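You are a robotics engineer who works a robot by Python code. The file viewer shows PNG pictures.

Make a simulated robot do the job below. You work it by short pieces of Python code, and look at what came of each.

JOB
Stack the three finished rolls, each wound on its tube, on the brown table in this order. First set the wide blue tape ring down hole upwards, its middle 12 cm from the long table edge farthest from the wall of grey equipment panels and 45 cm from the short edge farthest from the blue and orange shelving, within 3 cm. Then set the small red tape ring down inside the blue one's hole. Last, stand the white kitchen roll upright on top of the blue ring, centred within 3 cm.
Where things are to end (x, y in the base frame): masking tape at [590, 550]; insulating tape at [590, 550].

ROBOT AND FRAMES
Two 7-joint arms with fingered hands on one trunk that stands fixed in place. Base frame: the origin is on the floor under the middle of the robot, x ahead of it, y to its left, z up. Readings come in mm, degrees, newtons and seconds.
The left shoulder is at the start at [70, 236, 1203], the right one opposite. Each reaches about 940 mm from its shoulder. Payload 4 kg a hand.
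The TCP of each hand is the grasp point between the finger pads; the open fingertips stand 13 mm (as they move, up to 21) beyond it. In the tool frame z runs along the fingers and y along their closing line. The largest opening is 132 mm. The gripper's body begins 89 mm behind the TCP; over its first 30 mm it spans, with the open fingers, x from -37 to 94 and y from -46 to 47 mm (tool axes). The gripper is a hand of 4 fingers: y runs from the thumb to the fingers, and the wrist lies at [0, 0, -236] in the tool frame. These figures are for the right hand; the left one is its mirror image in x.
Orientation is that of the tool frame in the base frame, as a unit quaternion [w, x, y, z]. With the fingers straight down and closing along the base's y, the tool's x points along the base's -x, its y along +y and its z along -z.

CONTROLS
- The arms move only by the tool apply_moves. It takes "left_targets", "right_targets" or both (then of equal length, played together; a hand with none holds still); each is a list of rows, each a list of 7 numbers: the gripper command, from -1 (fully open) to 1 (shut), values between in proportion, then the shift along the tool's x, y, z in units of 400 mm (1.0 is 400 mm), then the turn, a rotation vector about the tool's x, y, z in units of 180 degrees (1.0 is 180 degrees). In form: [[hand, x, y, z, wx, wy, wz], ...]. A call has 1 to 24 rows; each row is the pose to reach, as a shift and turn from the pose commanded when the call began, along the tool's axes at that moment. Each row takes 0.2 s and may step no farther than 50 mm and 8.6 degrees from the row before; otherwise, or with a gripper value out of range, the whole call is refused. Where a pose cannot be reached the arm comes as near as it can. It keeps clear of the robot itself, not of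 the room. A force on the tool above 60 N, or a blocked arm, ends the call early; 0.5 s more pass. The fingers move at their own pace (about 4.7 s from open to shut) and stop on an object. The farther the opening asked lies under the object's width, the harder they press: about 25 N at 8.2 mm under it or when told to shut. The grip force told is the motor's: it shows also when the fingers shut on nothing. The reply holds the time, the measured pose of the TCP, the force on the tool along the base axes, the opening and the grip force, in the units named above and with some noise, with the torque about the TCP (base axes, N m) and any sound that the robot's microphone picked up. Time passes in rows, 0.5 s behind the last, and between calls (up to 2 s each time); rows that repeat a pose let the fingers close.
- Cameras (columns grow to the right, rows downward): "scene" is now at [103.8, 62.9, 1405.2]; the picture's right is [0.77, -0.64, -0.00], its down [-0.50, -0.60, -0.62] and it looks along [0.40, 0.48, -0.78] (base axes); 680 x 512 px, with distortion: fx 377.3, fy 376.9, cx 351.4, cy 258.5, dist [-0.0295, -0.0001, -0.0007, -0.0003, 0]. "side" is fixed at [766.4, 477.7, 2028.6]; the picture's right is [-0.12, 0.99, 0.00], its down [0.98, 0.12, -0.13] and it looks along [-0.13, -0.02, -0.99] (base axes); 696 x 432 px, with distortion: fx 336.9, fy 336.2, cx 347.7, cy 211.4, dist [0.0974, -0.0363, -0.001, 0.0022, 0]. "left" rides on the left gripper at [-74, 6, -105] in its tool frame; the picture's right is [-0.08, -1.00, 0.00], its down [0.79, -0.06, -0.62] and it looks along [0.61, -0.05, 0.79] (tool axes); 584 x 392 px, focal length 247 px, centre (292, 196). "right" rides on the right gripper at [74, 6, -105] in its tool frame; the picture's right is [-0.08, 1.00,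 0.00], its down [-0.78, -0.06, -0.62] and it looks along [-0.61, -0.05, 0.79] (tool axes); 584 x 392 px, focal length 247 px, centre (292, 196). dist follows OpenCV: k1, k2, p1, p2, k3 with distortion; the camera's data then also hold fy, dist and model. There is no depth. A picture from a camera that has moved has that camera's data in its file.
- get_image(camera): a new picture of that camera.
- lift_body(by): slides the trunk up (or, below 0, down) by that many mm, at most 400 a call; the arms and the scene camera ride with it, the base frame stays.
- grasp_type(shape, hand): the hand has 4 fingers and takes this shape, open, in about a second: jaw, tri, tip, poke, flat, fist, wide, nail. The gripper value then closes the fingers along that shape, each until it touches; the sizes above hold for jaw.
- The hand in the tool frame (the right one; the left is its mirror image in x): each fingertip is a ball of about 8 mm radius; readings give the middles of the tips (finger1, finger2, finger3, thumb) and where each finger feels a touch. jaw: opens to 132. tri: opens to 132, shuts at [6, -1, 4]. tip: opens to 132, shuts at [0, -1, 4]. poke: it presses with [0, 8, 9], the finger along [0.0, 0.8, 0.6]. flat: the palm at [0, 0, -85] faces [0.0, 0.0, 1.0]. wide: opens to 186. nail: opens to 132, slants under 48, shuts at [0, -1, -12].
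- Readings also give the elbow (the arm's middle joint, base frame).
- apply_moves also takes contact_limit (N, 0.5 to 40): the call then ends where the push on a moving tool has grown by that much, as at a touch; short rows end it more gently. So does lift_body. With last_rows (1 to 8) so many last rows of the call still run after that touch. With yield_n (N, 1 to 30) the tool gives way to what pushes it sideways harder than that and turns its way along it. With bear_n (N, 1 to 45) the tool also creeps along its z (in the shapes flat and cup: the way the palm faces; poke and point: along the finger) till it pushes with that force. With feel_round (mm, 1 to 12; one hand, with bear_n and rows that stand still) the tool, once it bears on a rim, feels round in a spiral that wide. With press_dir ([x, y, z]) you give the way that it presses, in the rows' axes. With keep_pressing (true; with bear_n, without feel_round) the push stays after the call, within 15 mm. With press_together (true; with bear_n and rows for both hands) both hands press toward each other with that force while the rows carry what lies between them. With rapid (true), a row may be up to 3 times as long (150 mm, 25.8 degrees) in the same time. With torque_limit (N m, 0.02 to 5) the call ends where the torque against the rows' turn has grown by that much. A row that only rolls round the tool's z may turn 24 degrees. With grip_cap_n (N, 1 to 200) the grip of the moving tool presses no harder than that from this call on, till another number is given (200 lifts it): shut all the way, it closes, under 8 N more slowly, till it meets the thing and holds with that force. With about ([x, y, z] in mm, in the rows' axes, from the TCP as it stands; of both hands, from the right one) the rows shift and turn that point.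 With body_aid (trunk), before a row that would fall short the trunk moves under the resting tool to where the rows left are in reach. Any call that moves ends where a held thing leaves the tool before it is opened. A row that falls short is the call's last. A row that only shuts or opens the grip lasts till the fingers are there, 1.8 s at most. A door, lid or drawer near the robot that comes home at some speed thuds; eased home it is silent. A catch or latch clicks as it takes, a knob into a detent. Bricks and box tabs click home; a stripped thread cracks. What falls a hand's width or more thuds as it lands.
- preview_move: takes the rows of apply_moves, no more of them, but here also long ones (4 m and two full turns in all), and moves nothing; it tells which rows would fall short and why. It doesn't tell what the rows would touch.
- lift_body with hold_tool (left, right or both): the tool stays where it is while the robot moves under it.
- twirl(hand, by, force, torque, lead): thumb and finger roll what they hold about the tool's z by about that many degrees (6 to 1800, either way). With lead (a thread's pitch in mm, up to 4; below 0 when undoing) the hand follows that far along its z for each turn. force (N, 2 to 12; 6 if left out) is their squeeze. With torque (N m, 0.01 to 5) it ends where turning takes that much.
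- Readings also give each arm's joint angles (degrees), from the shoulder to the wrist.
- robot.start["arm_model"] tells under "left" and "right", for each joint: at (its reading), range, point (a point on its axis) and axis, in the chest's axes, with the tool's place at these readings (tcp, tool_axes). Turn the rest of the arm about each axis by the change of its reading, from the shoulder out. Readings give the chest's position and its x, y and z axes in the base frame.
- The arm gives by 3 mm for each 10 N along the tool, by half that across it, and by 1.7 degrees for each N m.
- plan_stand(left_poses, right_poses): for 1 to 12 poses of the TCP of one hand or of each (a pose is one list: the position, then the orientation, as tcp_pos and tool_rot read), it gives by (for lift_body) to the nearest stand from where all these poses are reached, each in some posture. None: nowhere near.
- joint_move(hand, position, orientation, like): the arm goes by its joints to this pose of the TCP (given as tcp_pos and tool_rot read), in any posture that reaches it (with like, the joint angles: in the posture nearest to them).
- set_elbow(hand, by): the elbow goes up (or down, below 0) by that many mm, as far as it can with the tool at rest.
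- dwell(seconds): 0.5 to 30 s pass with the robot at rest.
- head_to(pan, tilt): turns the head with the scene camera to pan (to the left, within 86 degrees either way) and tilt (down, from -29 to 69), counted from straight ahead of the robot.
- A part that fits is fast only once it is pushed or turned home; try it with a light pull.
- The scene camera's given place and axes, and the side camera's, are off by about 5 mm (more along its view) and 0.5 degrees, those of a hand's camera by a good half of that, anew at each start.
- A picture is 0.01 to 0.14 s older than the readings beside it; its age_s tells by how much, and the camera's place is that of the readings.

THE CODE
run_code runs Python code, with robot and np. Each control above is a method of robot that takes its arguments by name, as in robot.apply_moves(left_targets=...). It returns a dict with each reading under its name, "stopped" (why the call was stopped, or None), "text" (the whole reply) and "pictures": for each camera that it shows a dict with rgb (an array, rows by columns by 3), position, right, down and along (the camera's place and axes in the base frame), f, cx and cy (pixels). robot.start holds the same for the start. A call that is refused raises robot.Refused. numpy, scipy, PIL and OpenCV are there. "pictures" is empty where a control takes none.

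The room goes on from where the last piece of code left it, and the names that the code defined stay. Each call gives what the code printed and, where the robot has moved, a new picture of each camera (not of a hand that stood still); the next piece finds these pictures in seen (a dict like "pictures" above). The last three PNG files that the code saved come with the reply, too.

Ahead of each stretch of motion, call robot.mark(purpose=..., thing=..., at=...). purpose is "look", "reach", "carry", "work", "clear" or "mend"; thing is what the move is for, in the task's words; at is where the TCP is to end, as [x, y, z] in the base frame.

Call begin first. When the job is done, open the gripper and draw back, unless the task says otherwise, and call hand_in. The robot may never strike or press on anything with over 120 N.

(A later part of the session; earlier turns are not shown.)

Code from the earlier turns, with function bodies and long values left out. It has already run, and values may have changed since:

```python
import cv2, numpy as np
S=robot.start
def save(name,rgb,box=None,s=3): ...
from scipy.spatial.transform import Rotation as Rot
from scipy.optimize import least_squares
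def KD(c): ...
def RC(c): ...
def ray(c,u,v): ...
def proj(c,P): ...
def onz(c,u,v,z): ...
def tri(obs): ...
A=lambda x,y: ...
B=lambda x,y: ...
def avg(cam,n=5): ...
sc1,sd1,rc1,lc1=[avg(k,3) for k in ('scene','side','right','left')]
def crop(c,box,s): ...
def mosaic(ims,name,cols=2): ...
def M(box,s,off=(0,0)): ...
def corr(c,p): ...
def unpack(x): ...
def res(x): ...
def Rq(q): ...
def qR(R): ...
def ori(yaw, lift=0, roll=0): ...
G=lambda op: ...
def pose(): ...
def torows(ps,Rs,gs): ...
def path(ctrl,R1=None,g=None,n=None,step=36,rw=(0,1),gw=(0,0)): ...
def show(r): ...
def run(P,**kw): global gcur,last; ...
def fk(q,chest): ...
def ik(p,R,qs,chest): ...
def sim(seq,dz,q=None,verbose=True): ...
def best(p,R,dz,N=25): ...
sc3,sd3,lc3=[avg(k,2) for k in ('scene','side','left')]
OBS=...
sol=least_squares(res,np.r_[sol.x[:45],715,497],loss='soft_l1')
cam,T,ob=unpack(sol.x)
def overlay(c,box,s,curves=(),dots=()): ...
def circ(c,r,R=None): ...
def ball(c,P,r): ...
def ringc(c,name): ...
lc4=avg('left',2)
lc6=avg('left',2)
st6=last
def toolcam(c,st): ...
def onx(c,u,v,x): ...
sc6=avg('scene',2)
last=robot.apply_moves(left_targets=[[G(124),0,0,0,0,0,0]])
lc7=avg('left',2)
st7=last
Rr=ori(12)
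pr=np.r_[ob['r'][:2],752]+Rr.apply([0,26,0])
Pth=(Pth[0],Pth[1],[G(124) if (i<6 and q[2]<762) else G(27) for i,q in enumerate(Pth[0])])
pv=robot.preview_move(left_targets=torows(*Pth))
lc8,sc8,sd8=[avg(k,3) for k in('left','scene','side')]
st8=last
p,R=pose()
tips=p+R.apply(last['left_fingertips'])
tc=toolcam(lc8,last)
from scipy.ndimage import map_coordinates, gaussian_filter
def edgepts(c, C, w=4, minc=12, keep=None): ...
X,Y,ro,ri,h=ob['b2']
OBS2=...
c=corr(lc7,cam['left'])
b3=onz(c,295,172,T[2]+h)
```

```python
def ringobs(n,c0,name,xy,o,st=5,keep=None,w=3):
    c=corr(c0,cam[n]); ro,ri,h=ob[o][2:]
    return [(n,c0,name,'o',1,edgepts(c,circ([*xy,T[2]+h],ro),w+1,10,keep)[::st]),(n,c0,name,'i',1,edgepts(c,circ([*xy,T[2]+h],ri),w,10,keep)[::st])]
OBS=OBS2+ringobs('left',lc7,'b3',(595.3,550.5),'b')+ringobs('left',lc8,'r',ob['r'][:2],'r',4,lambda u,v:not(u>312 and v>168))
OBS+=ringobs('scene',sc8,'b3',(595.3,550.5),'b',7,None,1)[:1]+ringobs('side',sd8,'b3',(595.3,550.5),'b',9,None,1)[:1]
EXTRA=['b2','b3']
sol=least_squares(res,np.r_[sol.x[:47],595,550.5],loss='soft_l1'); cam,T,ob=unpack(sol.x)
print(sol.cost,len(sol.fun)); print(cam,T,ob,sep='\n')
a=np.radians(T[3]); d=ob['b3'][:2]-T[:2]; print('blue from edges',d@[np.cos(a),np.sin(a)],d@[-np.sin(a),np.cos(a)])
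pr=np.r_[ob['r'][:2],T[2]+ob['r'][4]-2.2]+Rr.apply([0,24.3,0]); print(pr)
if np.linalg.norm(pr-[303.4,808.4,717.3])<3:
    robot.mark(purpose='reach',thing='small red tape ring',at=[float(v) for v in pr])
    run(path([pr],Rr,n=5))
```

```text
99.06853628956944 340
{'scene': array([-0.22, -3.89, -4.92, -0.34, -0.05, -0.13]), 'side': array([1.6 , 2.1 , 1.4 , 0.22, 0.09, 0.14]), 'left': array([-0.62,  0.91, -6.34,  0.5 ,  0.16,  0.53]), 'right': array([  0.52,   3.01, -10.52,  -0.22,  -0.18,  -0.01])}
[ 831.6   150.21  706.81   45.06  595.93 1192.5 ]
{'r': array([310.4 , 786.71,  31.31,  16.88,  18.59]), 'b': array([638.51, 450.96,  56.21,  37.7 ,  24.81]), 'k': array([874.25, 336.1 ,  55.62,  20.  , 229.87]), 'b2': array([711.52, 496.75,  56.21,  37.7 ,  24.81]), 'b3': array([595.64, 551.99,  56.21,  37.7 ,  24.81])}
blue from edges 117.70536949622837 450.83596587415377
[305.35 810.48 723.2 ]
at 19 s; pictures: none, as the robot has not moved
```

```python
def tipsW(pos,q,t): return np.array(pos)+Rq(q).apply(t)
t3=tipsW([636.9,452.7,778.1],[0.043,0.087,0.995,-0.001],[[-23.3,74,5],[0,73.6,5.1],[23.3,74.2,5.2],[-.3,-75.7,3.9]])
t8=tipsW(st8['left_tcp_pos'],st8['left_tool_rot'],[[-22.8,21.4,5.5],[-.2,21.5,5],[22.8,21.3,5],[-.2,-23.3,3.4]])
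PTS=[('left',lc3,P,uv,.5) for P,uv in zip(t3,M((70,0),3)([(209,375),(252,502),(279,606),(1079,570)]))]
PTS+=[('left',lc8,P,uv,.5) for P,uv in zip(t8,M((180,80),6)([(425,326),(438,567),(439,761),(922,615)]))]
PTS+=[('scene',sc3,P,uv,.4) for P,uv in zip(t3[[2,1,0,3]],M((385,95),10)([(182,332),(279,294),(366,253),(757,680)]))]
PTS+=[('scene',sc8,P,uv,.4) for P,uv in zip(t8[[2,1,3]],M((160,90),12)([(316,578),(426,522),(573,590)]))]
sol=least_squares(res,sol.x); cam,T,ob=unpack(sol.x)
print(sol.cost,len(sol.fun)); print(cam,T,ob,sep='\n')
for n,c,P,uv,s in PTS: print(n,proj(corr(c,cam[n]),P)[0]-uv)
for c,st in((lc8,st8),(lc7,st7),(lc6,st6),(lc1,S)):
    print(Rq(st['left_tool_rot']).inv().apply(c['position']-np.array(st['left_tcp_pos'])))
```

```text
201.4499747207317 370
{'scene': array([-1.44,  0.57, -0.75, -0.32, -0.13, -0.13]), 'side': array([2.15, 2.4 , 6.72, 0.21, 0.17, 0.16]), 'left': array([ 0.5 , -1.22, -1.24,  0.44,  0.1 ,  0.47]), 'right': array([-0.53, -0.44, -6.48, -0.36, -0.15, -0.07])}
[ 830.17  148.35  700.73   45.04  596.73 1191.71]
{'r': array([309.36, 784.99,  31.3 ,  16.87,  18.86]), 'b': array([637.91, 450.33,  56.5 ,  37.89,  24.75]), 'k': array([873.91, 335.09,  55.6 ,  19.85, 229.59]), 'b2': array([710.98, 495.44,  56.5 ,  37.89,  24.75]), 'b3': array([595.24, 550.6 ,  56.5 ,  37.89,  24.75])}
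left [0.18 1.26]
left [-0.06  1.02]
left [ 0.48 -0.1 ]
left [-0.78 -1.64]
left [0.57 0.24]
left [-1.   -0.24]
left [-0.04 -0.28]
left [ 1.16 -0.76]
scene [-0.18  0.21]
scene [-0.38  0.18]
scene [-0.    0.27]
scene [-1.01 -0.05]
scene [ 0.13 -0.45]
scene [-0.16 -0.63]
scene [0.32 0.44]
[ -73.54    5.72 -106.05]
[ -75.69    4.71 -105.16]
[ -73.69    5.6  -104.61]
[ -75.2     6.04 -104.51]
at 19 s; pictures: none, as the robot has not moved
```

```python
pr=np.r_[309,784.8,717.3]+Rr.apply([0,24.3,0]); print(pr)
robot.mark(purpose='reach',thing='small red tape ring',at=[float(v) for v in pr])
run(path([pr],Rr,n=5))
lc9=avg('left',2); sc9=avg('scene',2); st9=last
c=corr(lc9,cam['left']); overlay(c,(180,80,440,270),5,ringc(c,'r')).save('a.png')
c=corr(sc9,cam['scene']); overlay(c,(160,100,240,175),12,ringc(c,'r')).save('b.png')
```

```text
[303.95 808.57 717.3 ]
stopped None
t 19.9
left_tcp_pos [303.4, 809.7, 717.3]
left_tool_rot [0.001, -0.105, 0.994, 0.002]
left_force [0.3, -0.1, 1.0]
left_ft_torque [-0.01, -0.03, -0.02]
left_opening 26.6
left_gripper_force 0.0
left_shape jaw
left_fingertips [[-22.5, 21.5, 6.1], [-0.4, 21.7, 5.1], [22.5, 21.2, 5.1], [-0.4, -23.3, 2.8]]
left_joint angles [-28.3, 125.2, -48.1, 68.8, -11.6, 51.0, -154.2]
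left_elbow [172.1, 530.1, 1153.4]
left joints allow a turn about the tool's z of [80.0, -360.0]
chest position [2.9, 1.5, 1003.9]
at 20 s; pictures: scene, left, side, a.png, b.png
```

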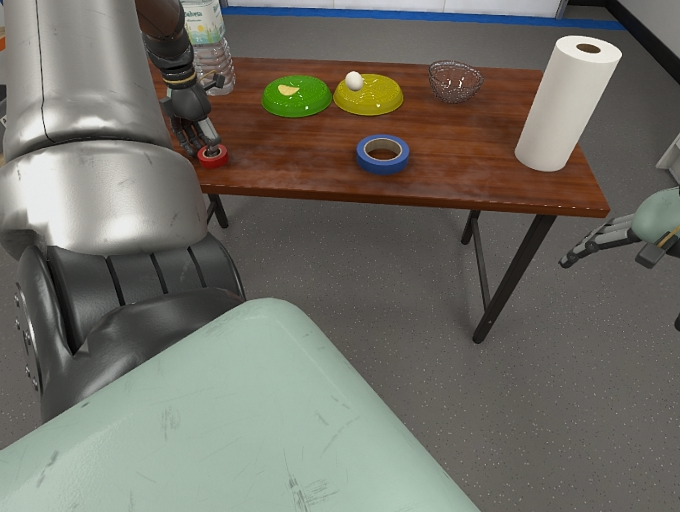

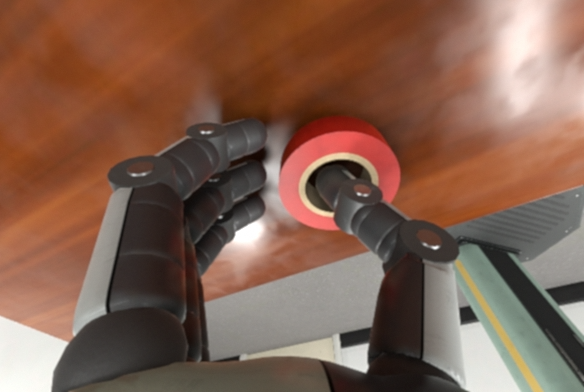

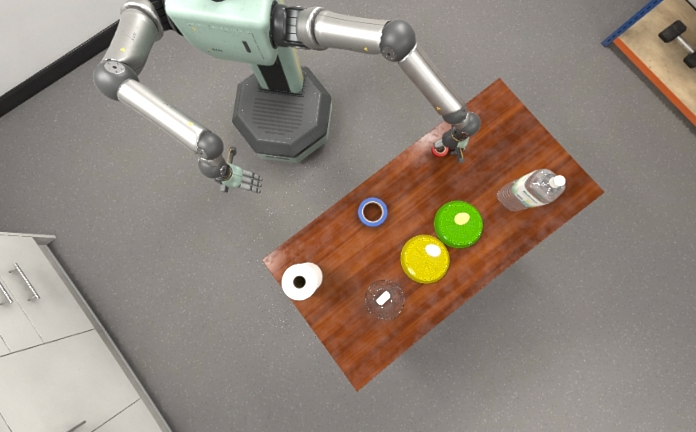

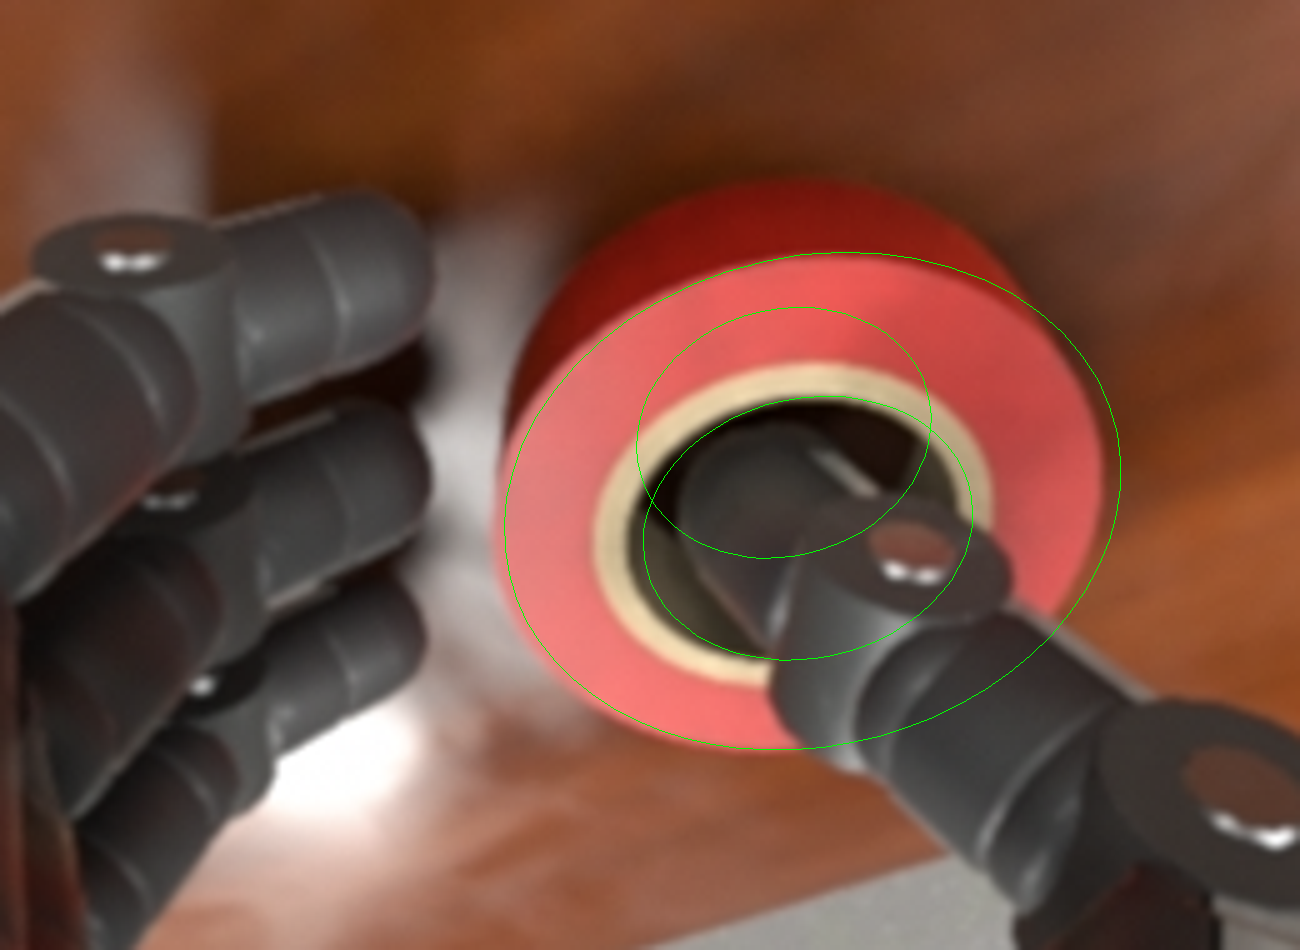

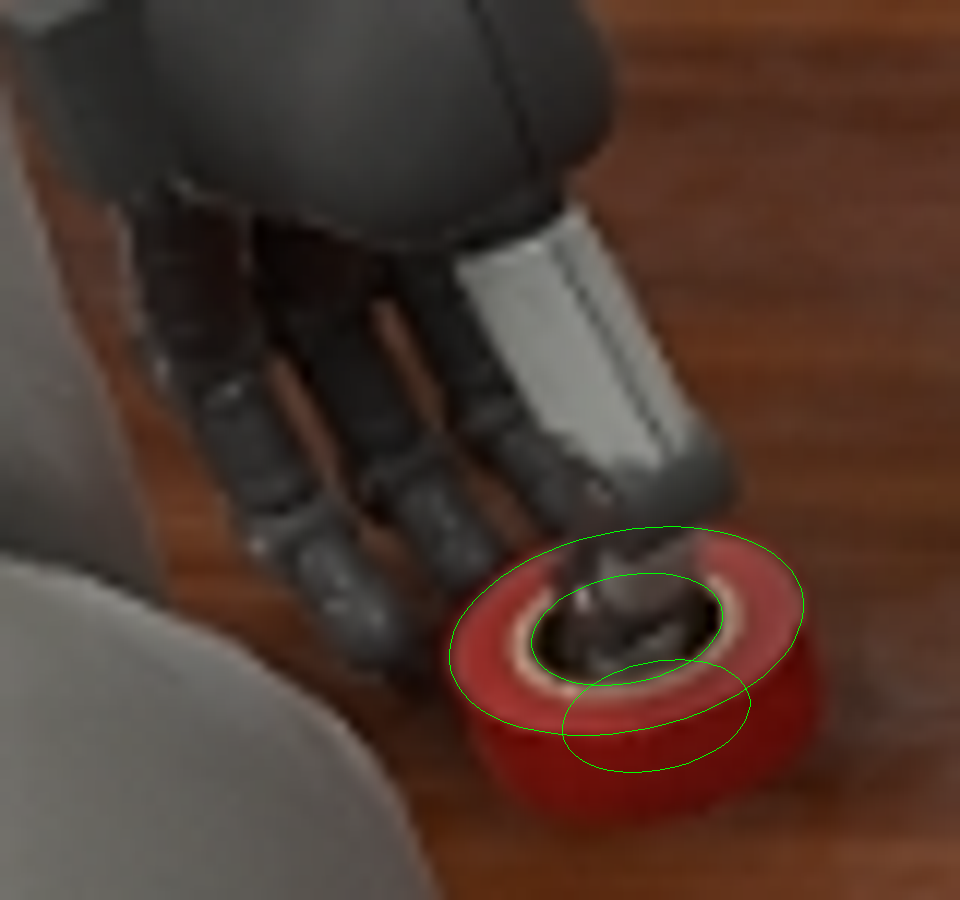

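```python
last=robot.apply_moves(left_targets=[[1,0,0,0,0,0,0]],grip_cap_n=12); gcur=1.; show(last)
lc10=avg('left',2); st10=last
c=corr(lc10,cam['left']); overlay(c,(180,80,440,270),5,ringc(c,'r')).save('a.png')
```

```text
stopped None
t 21.7
left_tcp_pos [303.5, 809.7, 717.3]
left_tool_rot [0.001, -0.105, 0.994, 0.002]
left_force [0.0, -1.2, 0.2]
left_mean force [-0.22, -0.01, -0.03]
left_ft_torque [0.01, -0.03, -0.02]
left_opening 5.6
left_gripper_force 11.6
left_shape jaw
left_fingertips [[-22.8, 5.2, 3.8], [0.5, 13.3, 6.0], [22.8, 6.0, 4.0], [0.0, -13.2, 2.5]]
left_touch [[-18.2, 0.8, 4.6], [-1.7, 7.0, 6.0], [19.3, 0.4, 3.0], [-0.3, -5.5, 3.3]]
left_joint angles [-28.3, 125.2, -48.1, 68.8, -11.6, 51.0, -154.2]
left_elbow [172.1, 530.1, 1153.4]
left joints allow a turn about the tool's z of [80.0, -360.0]
chest position [2.9, 1.5, 1003.9]
at 22 s; pictures: scene, left, side, a.png
```

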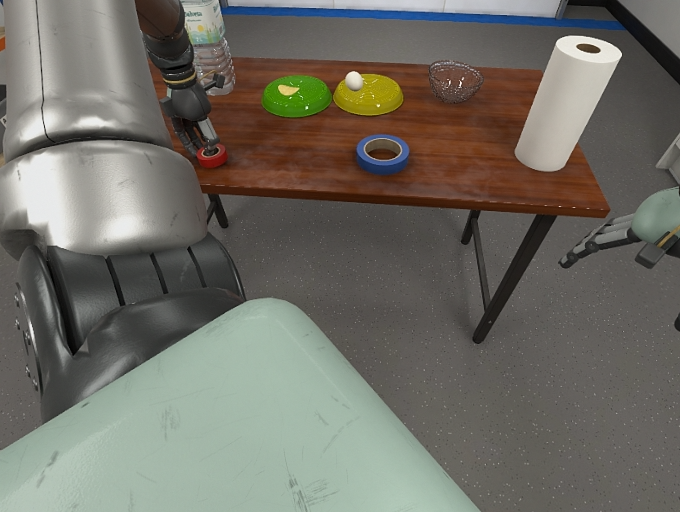

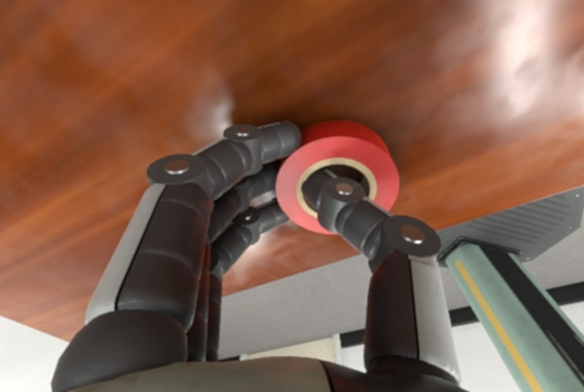

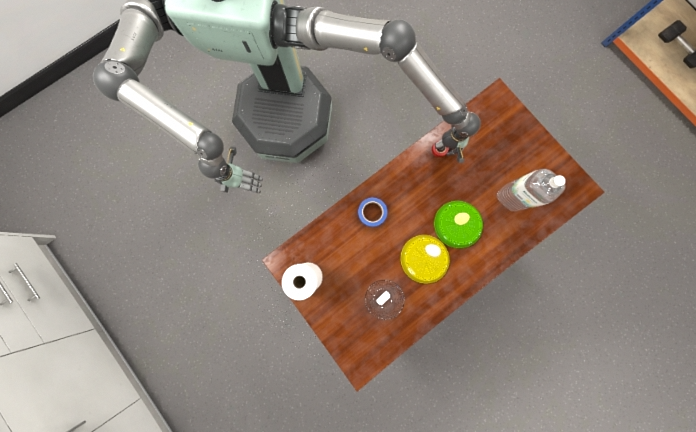

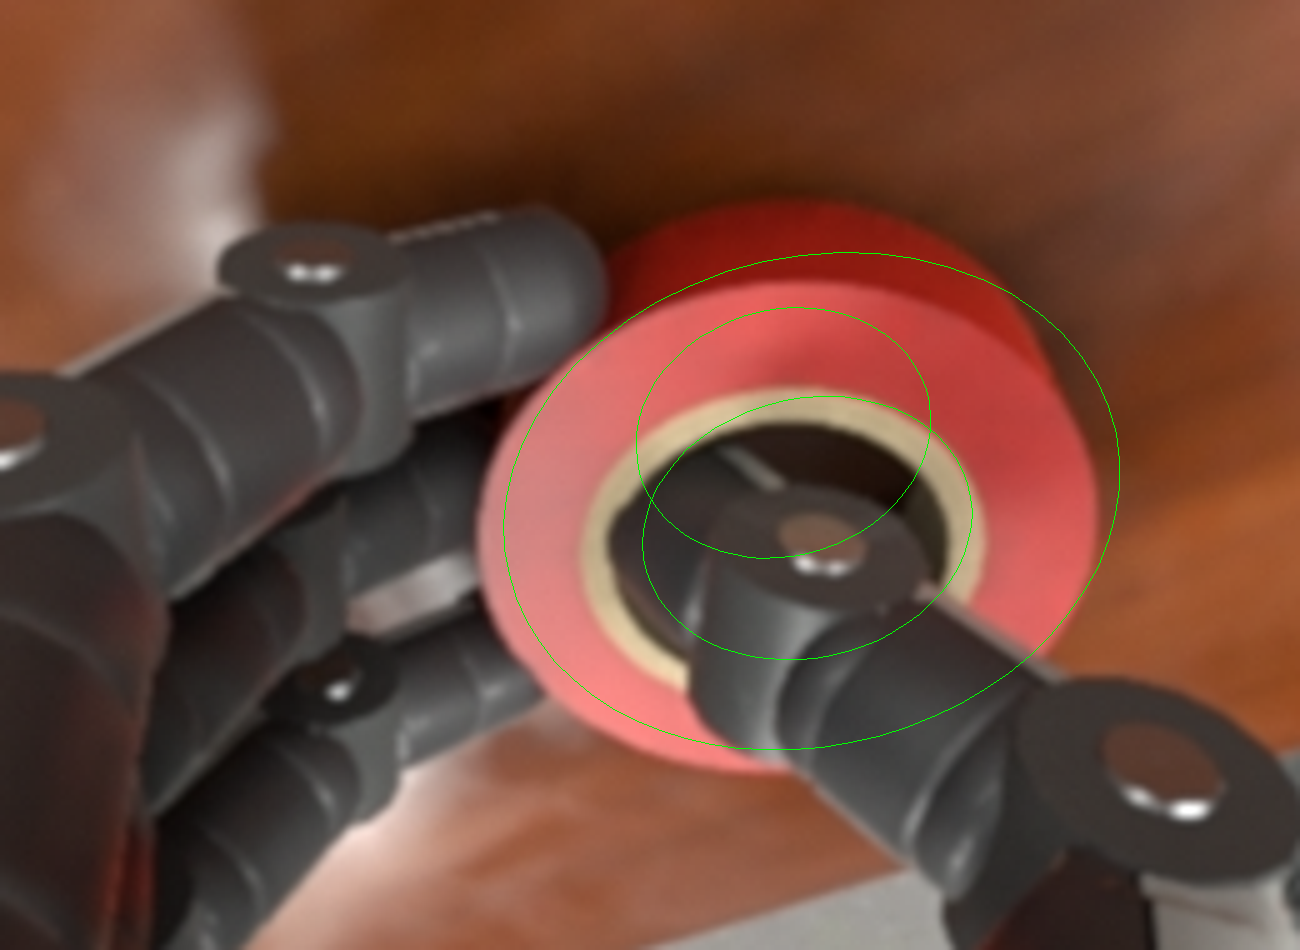

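```python
tcs=[toolcam(c,st) for c,st in((lc8,st8),(lc7,st7),(lc6,st6),(lc1,S),(lc9,st9))]
TC=dict(tcs[0])
for k in('position','right','down','along'): TC[k]=np.mean([t[k] for t in tcs],0)
def tcam(c): d=dict(TC); d['rgb']=c['rgb']; return d
RO,RI,RH=31.5,16.8,18.8
def rpose(x): return np.array(x[:3]),Rot.from_euler('xy',x[3:5],degrees=True)
def rcurves(x):
    c,R=rpose(x); return [circ(c,RO,R),circ(c,RI,R),circ(c+R.apply([0,0,RH]),RO,R),circ(c,RI+3,R)]
def fitred(c,groups,x0=(0,-24,-2,0,0)):
    def f(x):
        ce,R=rpose(x); n=R.apply([0,0,1]); r=[]
        for rad,dz,pts in groups:
            for u,v in pts:
                o,d=ray(c,u,v); cc=ce+n*dz; P=o+d*((cc-o)@n)/(d@n); r.append(np.linalg.norm(P-cc)-rad)
        return np.array(r)
    s=least_squares(f,x0,loss='soft_l1',f_scale=.3); return s.x,s.fun.std()
m=M((180,80),5)
x9=fitred(tcam(lc9),[(RO,0,m([(493,520),(530,405),(650,305),(830,257),(1000,300),(1085,400),(1104,480),(1070,595),(730,750),(600,715),(520,630)])),(RI,0,m([(627,540),(680,445),(810,398),(920,432),(957,500),(680,637)])),(RO,RH,m([(790,177),(650,215),(940,220)]))]); print('before',x9)
x10=fitred(tcam(lc10),[(RO,0,m([(478,530),(520,405),(640,315),(790,281),(960,322),(1065,425),(1098,525),(1060,630),(750,772),(620,742),(520,660)])),(RI,0,m([(607,545),(660,458),(790,422),(900,460),(949,545),(650,637)])),(RO,RH,m([(790,199),(670,222),(950,245)]))]); print('held',x10)
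overlay(tcam(lc10),(180,80,440,270),5,rcurves(x10[0])).save('a.png')
```

```text
before (array([ -0.98, -24.46,  -1.29,  -0.11,   0.53]), np.float64(0.29024722119214785))
held (array([  0.69, -22.7 ,  -3.04,   5.38,  -0.12]), np.float64(0.34186624405054117))
at 22 s; pictures: a.png
```

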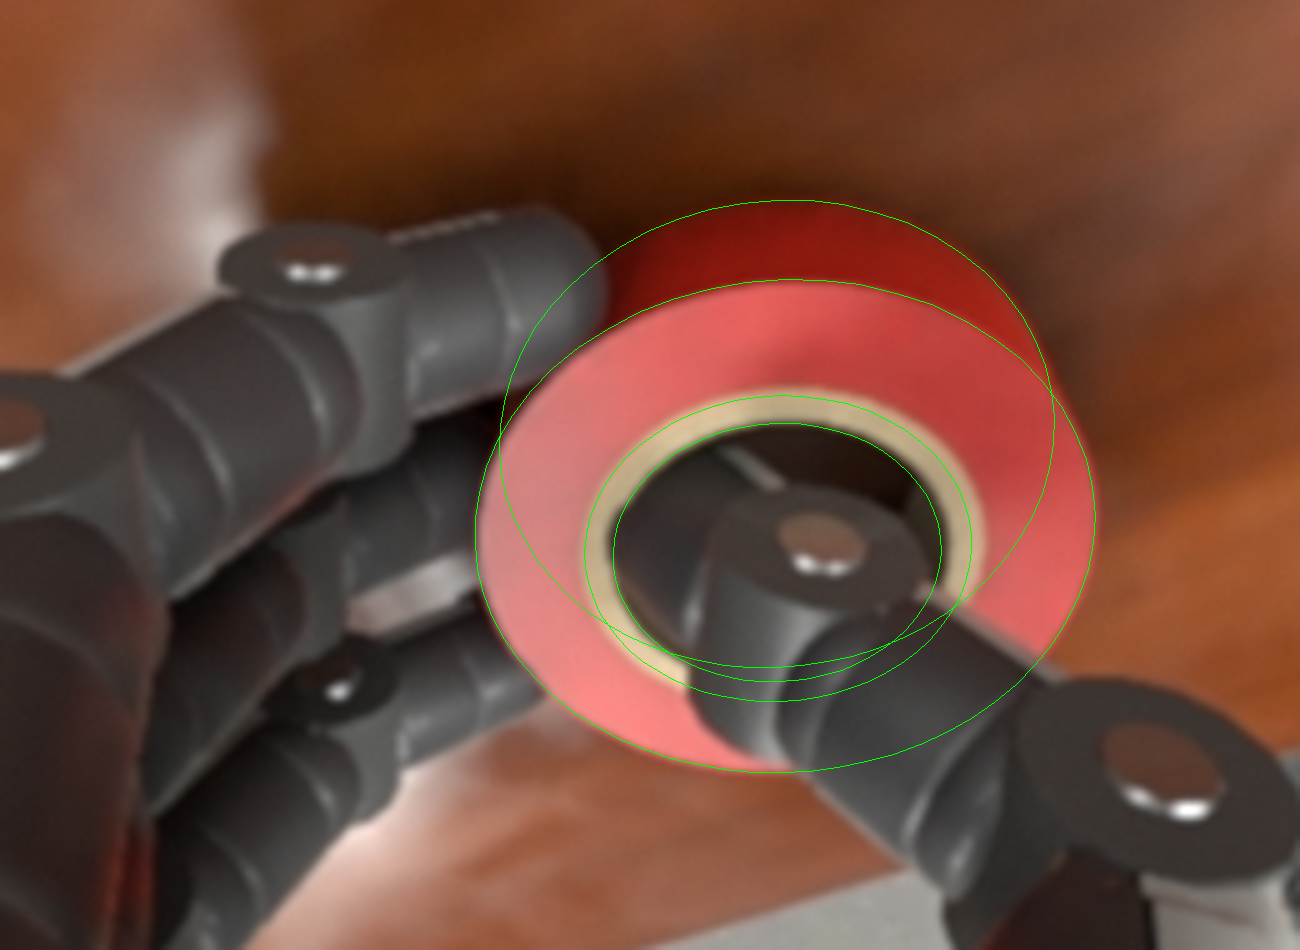

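```python
BO,BI,BH=56.4,37.7,24.8; ZT0=700.7
def clearance(p,R,xr,bc,tips):
    cs=rcurves(xr); side=np.concatenate([cs[0]*(1-a)+cs[2]*a for a in np.linspace(0,1,6)]); W=p+R.apply(side)
    rad=np.linalg.norm(W[:,:2]-bc,axis=1)
    t=p+R.apply(tips); tr=np.linalg.norm(t[:,:2]-bc,axis=1)
    dt=np.hypot(np.maximum(0,BI-tr),np.maximum(0,t[:,2]-ZT0-BH))-[7,7,7,9]
    return dict(low=round(W[:,2].min()-ZT0,1),wall=round(BI-rad.max(),1),tips=dt.round(1))
def place(R,xr,bc):
    ce,Rr_=rpose(xr); mid=R.apply(ce+Rr_.apply([0,0,RH/2])); low=R.apply(rcurves(xr)[2])[:,2].min()
    return np.r_[bc-mid[:2],ZT0-low]
bc=ob['b3'][:2].copy(); Rp=ori(0,3,23); pp=place(Rp,x10[0],bc)
for yaw,lf in((0,0),(5,0),(-5,0)):
    Rp=ori(yaw,lf,23); pp=place(Rp,x10[0],bc); print(pp,clearance(pp,Rp,x10[0],bc,last['left_fingertips']))
    p,R=pose()
    Pth=path([p+[0,0,45],p+[20,-15,75],(450,690,808),pp+[-10,8,72],pp+[0,0,33]],Rp,n=17,rw=(.1,.9))
    pv=robot.preview_move(left_targets=torows(Pth[0]+[pp],Pth[1]+[Rp],Pth[2]+[1])); print(pv['text'])
    if 'left hand would fall short' not in pv:
        robot.mark(purpose='carry',thing='small red tape ring',at=[float(v) for v in pp])
        run(Pth); break
lc11=avg('left',2); sc11=avg('scene',2); st11=last
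p,R=pose(); Wc=[p+R.apply(C) for C in rcurves(x10[0])[:3]]
overlay(tcam(lc11),(150,50,450,290),4.5,rcurves(x10[0])[:3]+[R.inv().apply(C-p) for C in ringc(None,'b3')]).save('a.png')
overlay(corr(sc11,cam['scene']),(340,95,430,185),11,Wc+ringc(None,'b3')[:2]).save('b.png')
```

```text
[595.91 569.84 734.22] {'low': np.float64(0.0), 'wall': np.float64(4.8), 'tips': array([ 0.9,  2.2,  1.1, 20.6])}
every row is in reach
left fingertips at the last pose, as now bent (base frame): [[619.0, 575.0, 733.0], [596.0, 583.0, 734.0], [573.0, 576.0, 733.0], [596.0, 558.0, 727.0]]
stopped None
t 25.5
left_tcp_pos [596.1, 568.8, 768.3]
left_tool_rot [0.001, -0.001, 0.98, 0.198]
left_force [0.1, -0.5, -0.8]
left_ft_torque [0.01, -0.03, 0.0]
left_opening 5.5
left_gripper_force 12.2
left_shape jaw
left_fingertips [[-22.8, 5.2, 3.8], [-0.1, 11.7, 5.4], [22.8, 6.0, 4.0], [0.0, -13.2, 2.5]]
left_touch [[-17.7, 0.8, 3.9], [-0.7, 6.7, 4.9], [19.1, -0.3, 3.0], [0.1, -6.2, 2.8]]
left_joint angles [-52.0, 146.3, 16.1, 73.4, -62.1, 23.1, -152.1]
left_elbow [318.4, 418.3, 1158.2]
left joints allow a turn about the tool's z of [20.0, -330.0]
chest position [4.5, 0.3, 1002.8]
at 26 s; pictures: scene, left, side, a.png, b.png
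```

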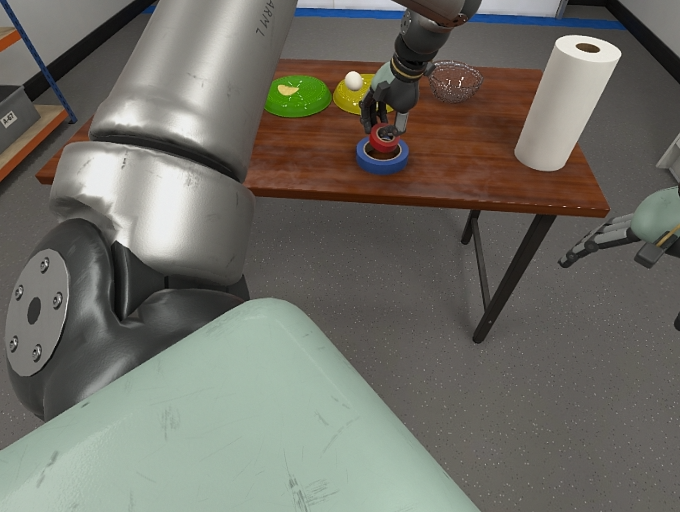

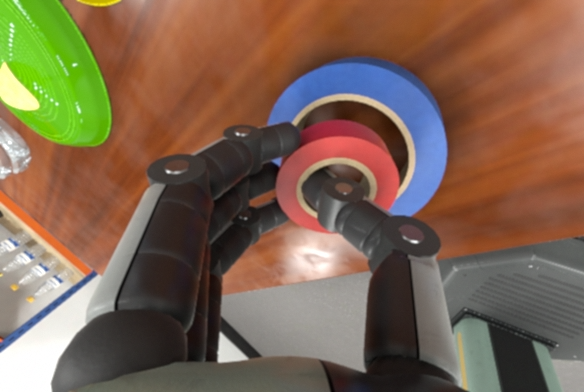

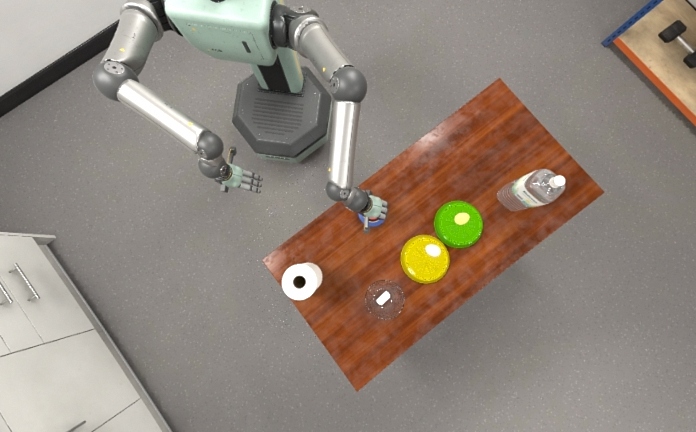

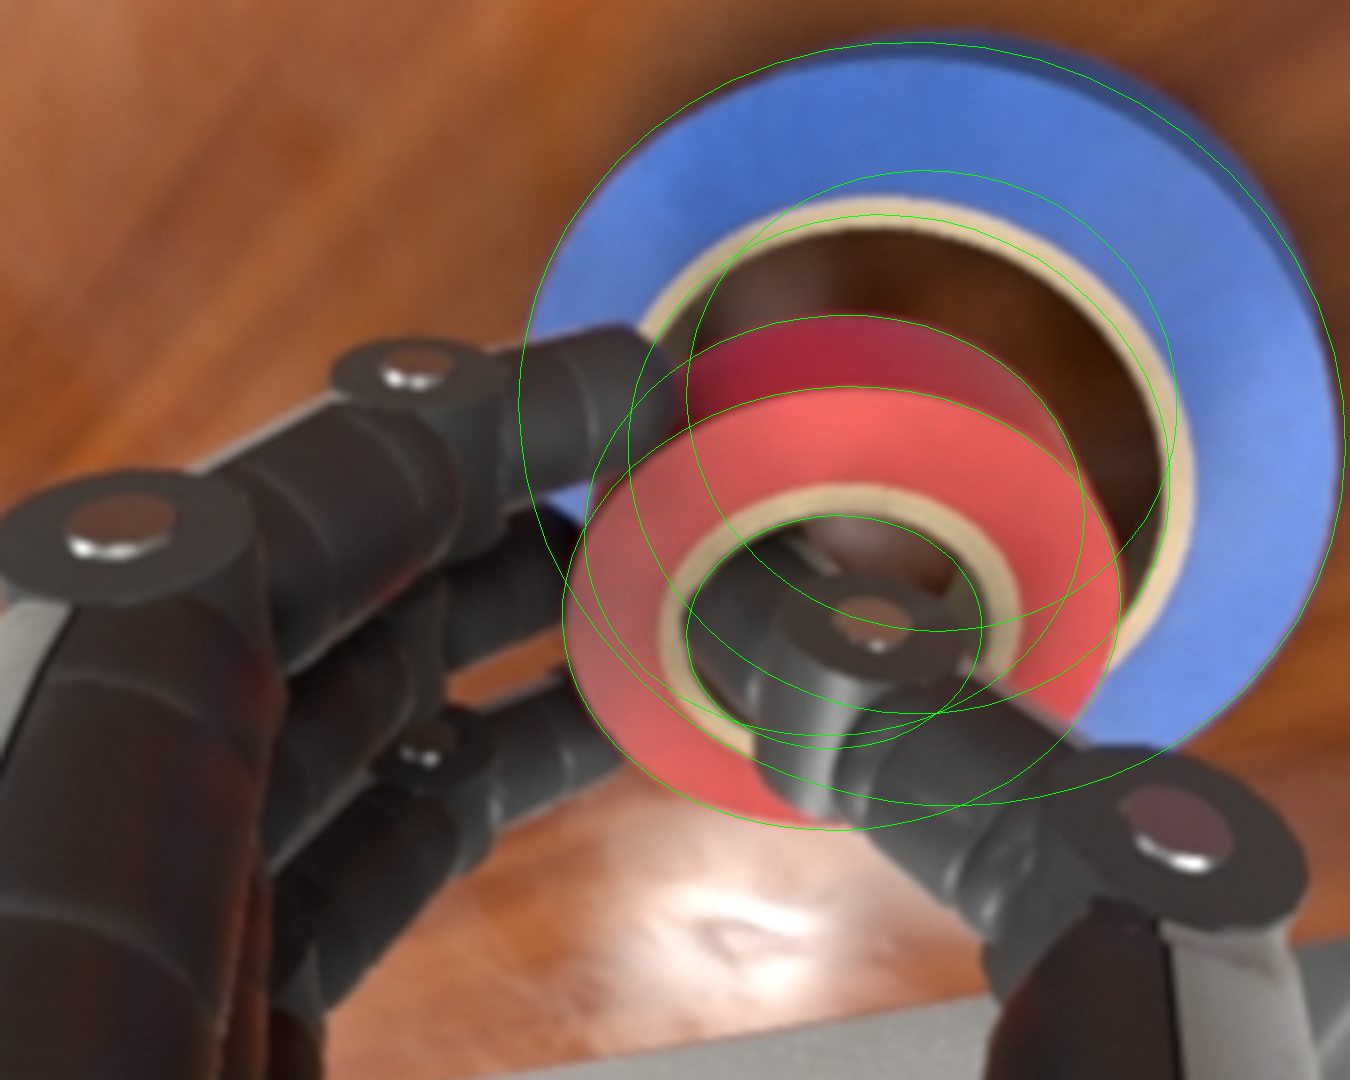

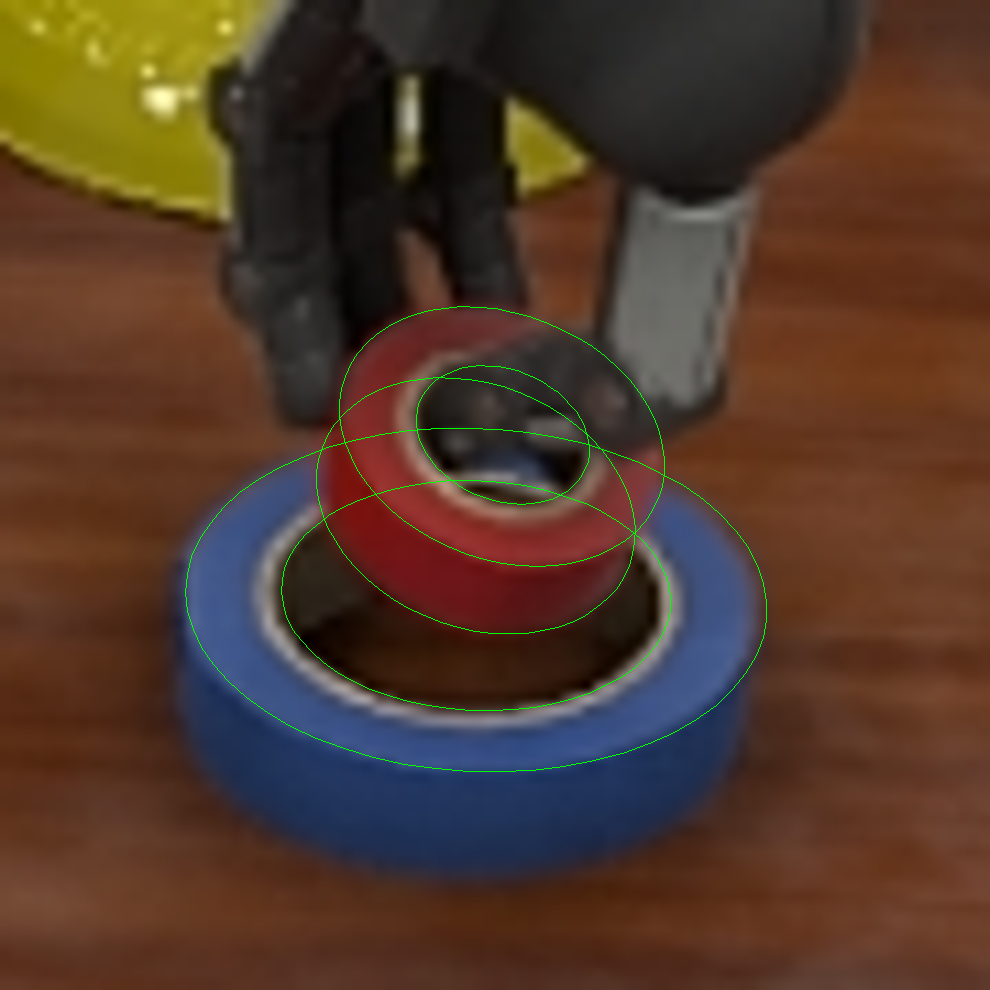

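```python
bc=np.array([593.8,551.]); pp=place(Rp,x10[0],bc); print(pp)
robot.mark(purpose='carry',thing='small red tape ring',at=[float(v) for v in pp])
run(path([pp+[0,0,24],pp+[0,0,12],pp+[0,0,-1.5]],Rp,n=11),contact_limit=2.5)
lc12=avg('left',2); sc12=avg('scene',2); st12=last
p,R=pose(); print(clearance(p,R,x10[0],bc,last['left_fingertips'])); Wc=[p+R.apply(C) for C in rcurves(x10[0])[:3]]
overlay(tcam(lc12),(170,50,470,290),4.5,rcurves(x10[0])[:3]).save('a.png')
overlay(corr(sc12,cam['scene']),(340,95,430,185),11,Wc[:1]+ringc(None,'b3')[:1]).save('b.png')
```

```text
[594.47 570.23 734.22]
stopped stopped in row 11 (left hand): the force on the tool changed by as much as was asked; the commanded pose now lies on the row's line, as far along as the tool got
t 28.2
left_tcp_pos [593.2, 569.8, 736.5]
left_tool_rot [-0.002, -0.001, 0.98, 0.199]
left_force [0.0, 0.3, 0.4]
left_ft_torque [0.0, -0.06, 0.01]
left_opening 6.1
left_gripper_force 11.6
left_shape jaw
left_fingertips [[-22.8, 5.2, 3.8], [-0.9, 12.7, 5.1], [23.4, 5.2, 2.9], [0.0, -13.2, 2.5]]
left_touch [[-19.7, 2.1, 6.0], [-1.4, 6.7, 5.0], [19.0, -0.1, 3.1], [0.7, -6.1, 3.5]]
left_joint angles [-55.1, 145.8, 15.9, 73.8, -59.6, 21.2, -150.2]
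left_elbow [327.2, 421.5, 1145.3]
left joints allow a turn about the tool's z of [20.0, -330.0]
chest position [4.6, 0.2, 1002.8]
{'low': np.float64(2.3), 'wall': np.float64(3.7), 'tips': array([ 3.3,  5.4,  3.9, 21.3])}
at 28 s; pictures: scene, left, side, a.png, b.png
```

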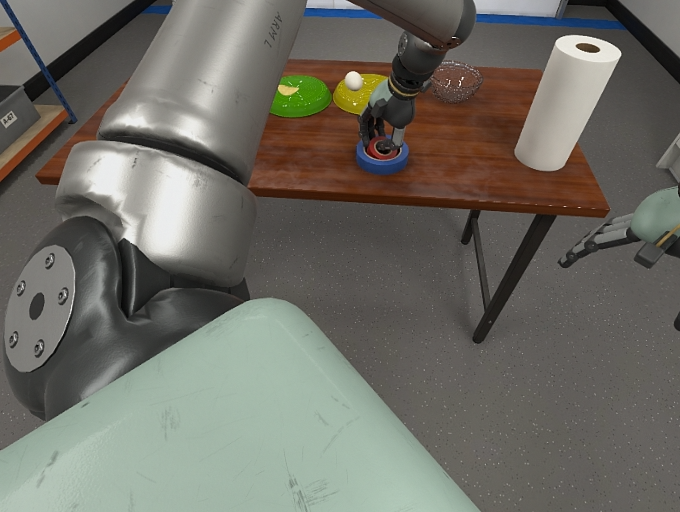

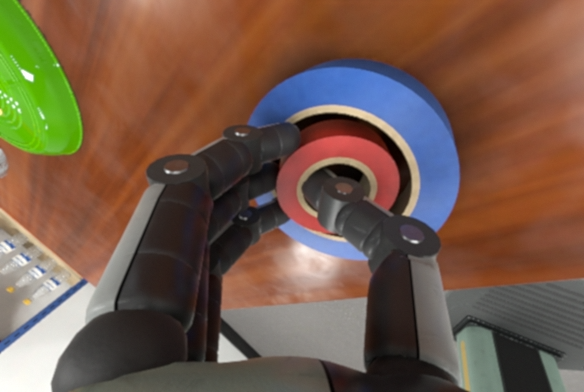

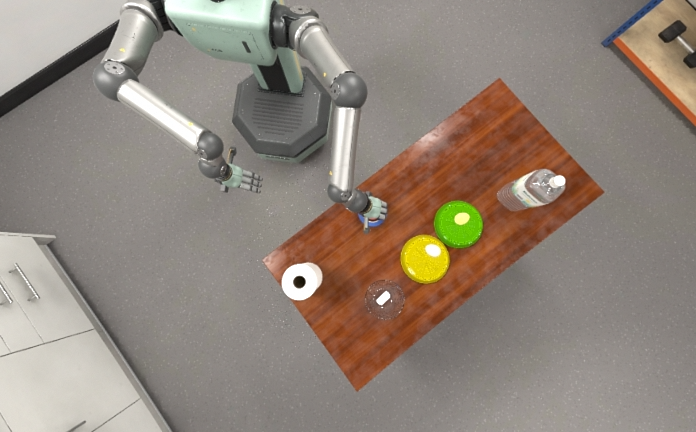

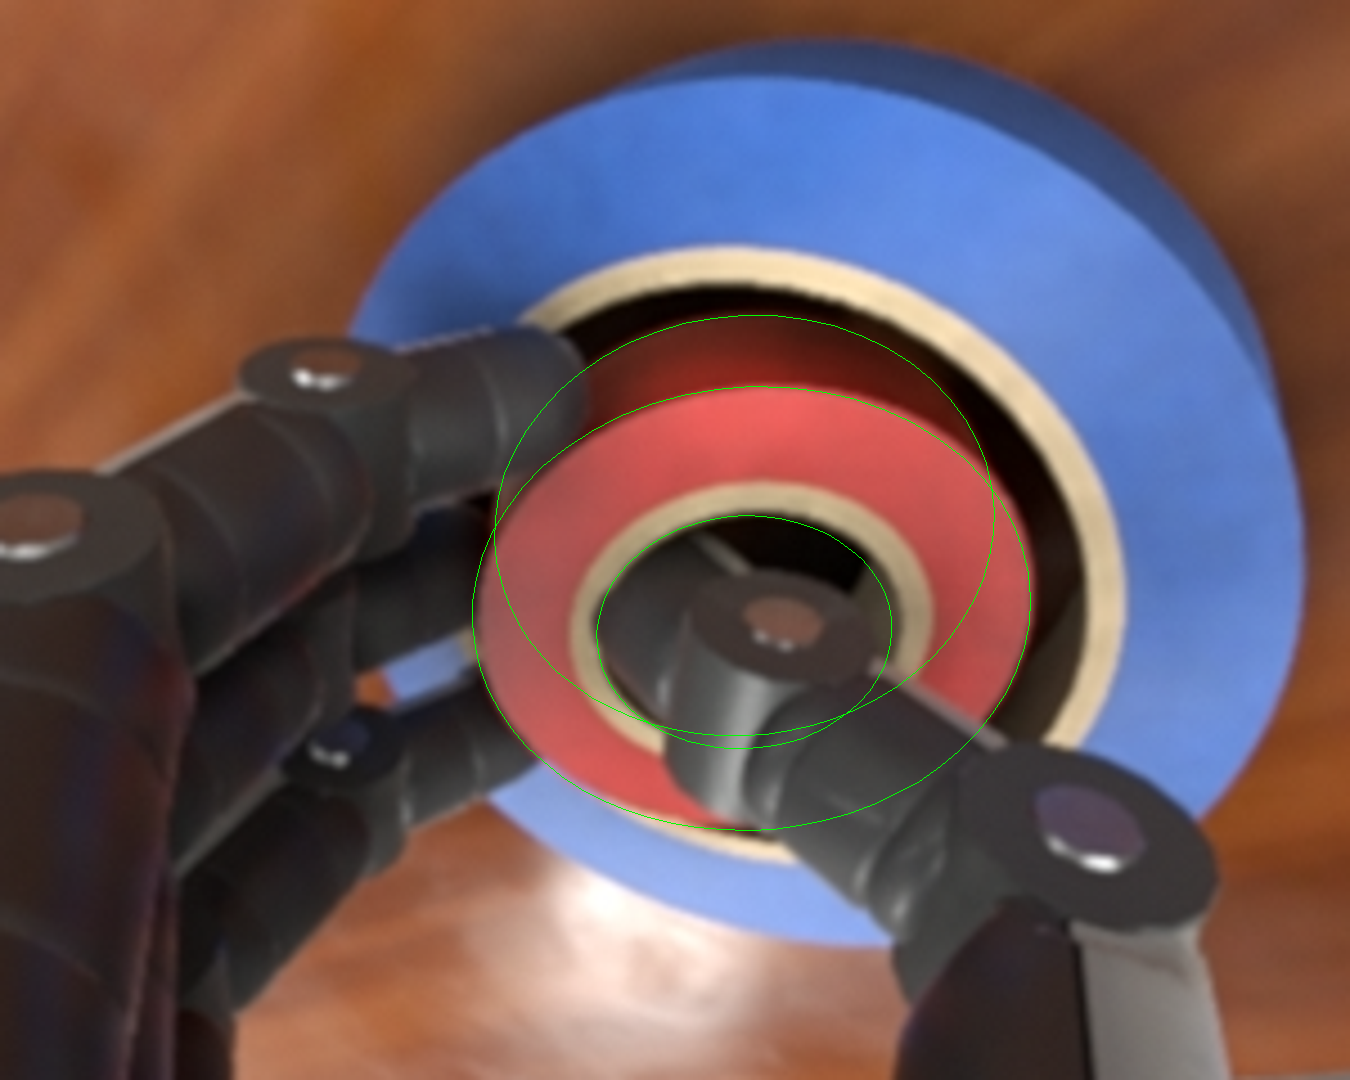

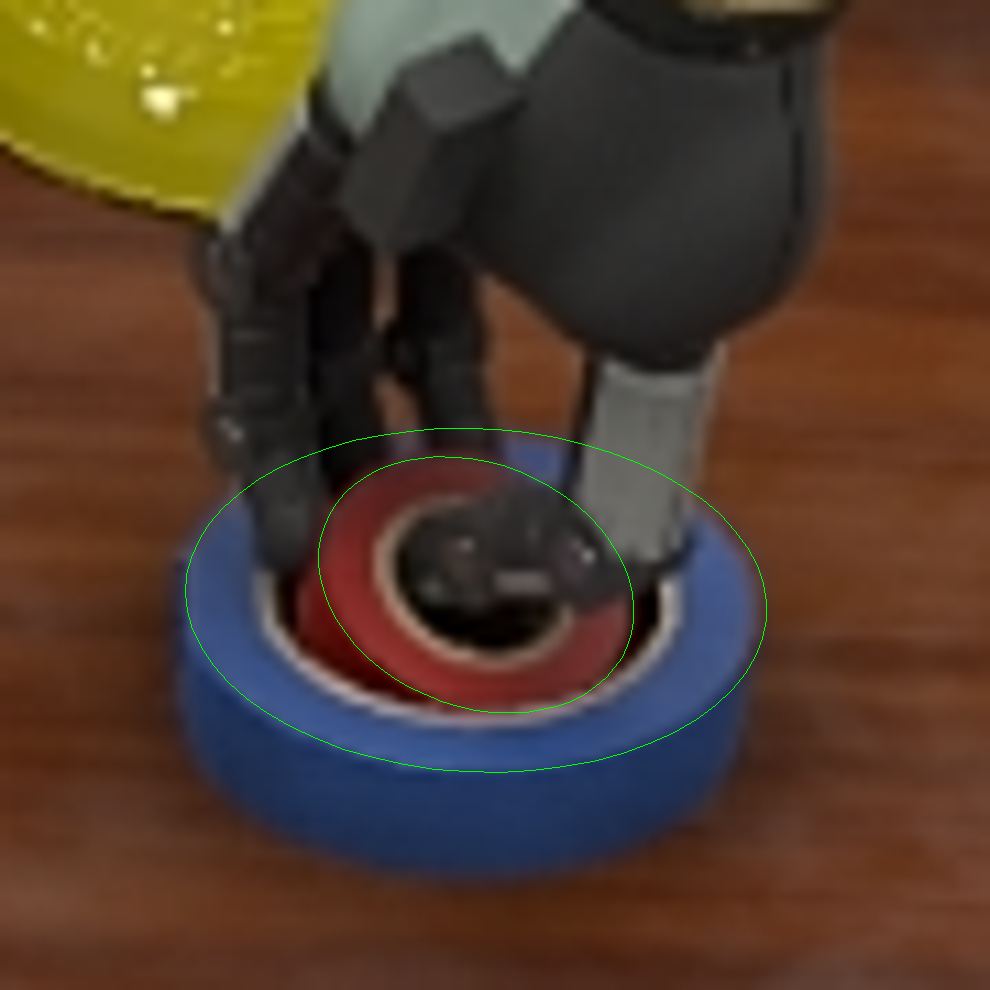

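```python
robot.mark(purpose='clear',thing='small red tape ring',at=[593,570,736])
last=robot.apply_moves(left_targets=[[G(21),0,0,0,0,0,0]]); gcur=G(21); print(last['text'])
lc13=avg('left',2); sc13=avg('scene',2); sd13=avg('side',2)
crop(lc13,(170,50,470,290),4).save('a.png')
X,Y,ro,ri,h=ob['k']; kc=[circ([X,Y,T[2]+h],ro),circ([X,Y,T[2]+h],ri),circ([X,Y,T[2]],ro)]
overlay(corr(sc13,cam['scene']),(340,20,640,200),4.5,kc).save('b.png')
```

```text
t: 29.4
left_tcp_pos: [593.0, 569.9, 736.2]
left_tool_rot: [-0.003, -0.001, 0.98, 0.199]
left_force: [0.1, -0.5, 0.2]
left_mean force: [0.04, -0.2, 0.18]
left_ft_torque: [-0.02, 0.01, 0.02]
left_opening: 22.0
left_gripper_force: 0.1
left_shape: jaw
left_fingertips: [[-23.1, 17.2, 5.0], [-0.4, 18.6, 5.5], [23.6, 17.5, 5.0], [0.0, -20.9, 3.0]]
left_joint angles: [-55.1, 145.8, 15.9, 73.8, -59.6, 21.2, -150.2]
left_elbow: [327.6, 421.8, 1144.1]
right_tcp_pos: [558.4, 45.2, 803.6]
right_tool_rot: [-0.001, 0.0, 1.0, -0.002]
right_force: [0.8, 0.5, 0.2]
right_mean force: [0.22, 0.0, 0.09]
right_ft_torque: [0.02, -0.01, 0.03]
right_opening: 131.7
right_gripper_force: 0.0
right_shape: jaw
right_fingertips: [[23.0, 74.0, 4.9], [0.6, 75.0, 5.0], [-23.5, 73.8, 5.4], [0.3, -75.5, 4.2]]
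right_joint angles: [116.3, -2.3, -110.3, 73.4, -77.4, 31.1, 74.4]
right_elbow: [386.5, -194.5, 1144.9]
left joints allow a turn about the tool's z of: [20.0, -330.0]
trunk travel left (down, up): [-482.0, 458.0]
chest position: [4.5, 0.3, 1002.8]
chest axes: [[1.0, 0.0, -0.0041], [0.0, 1.0, -0.0018], [0.0041, 0.0018, 1.0]]
head pan, tilt: [50.4, 51.2]
at 29 s; pictures: scene, left, side, a.png, b.png
```

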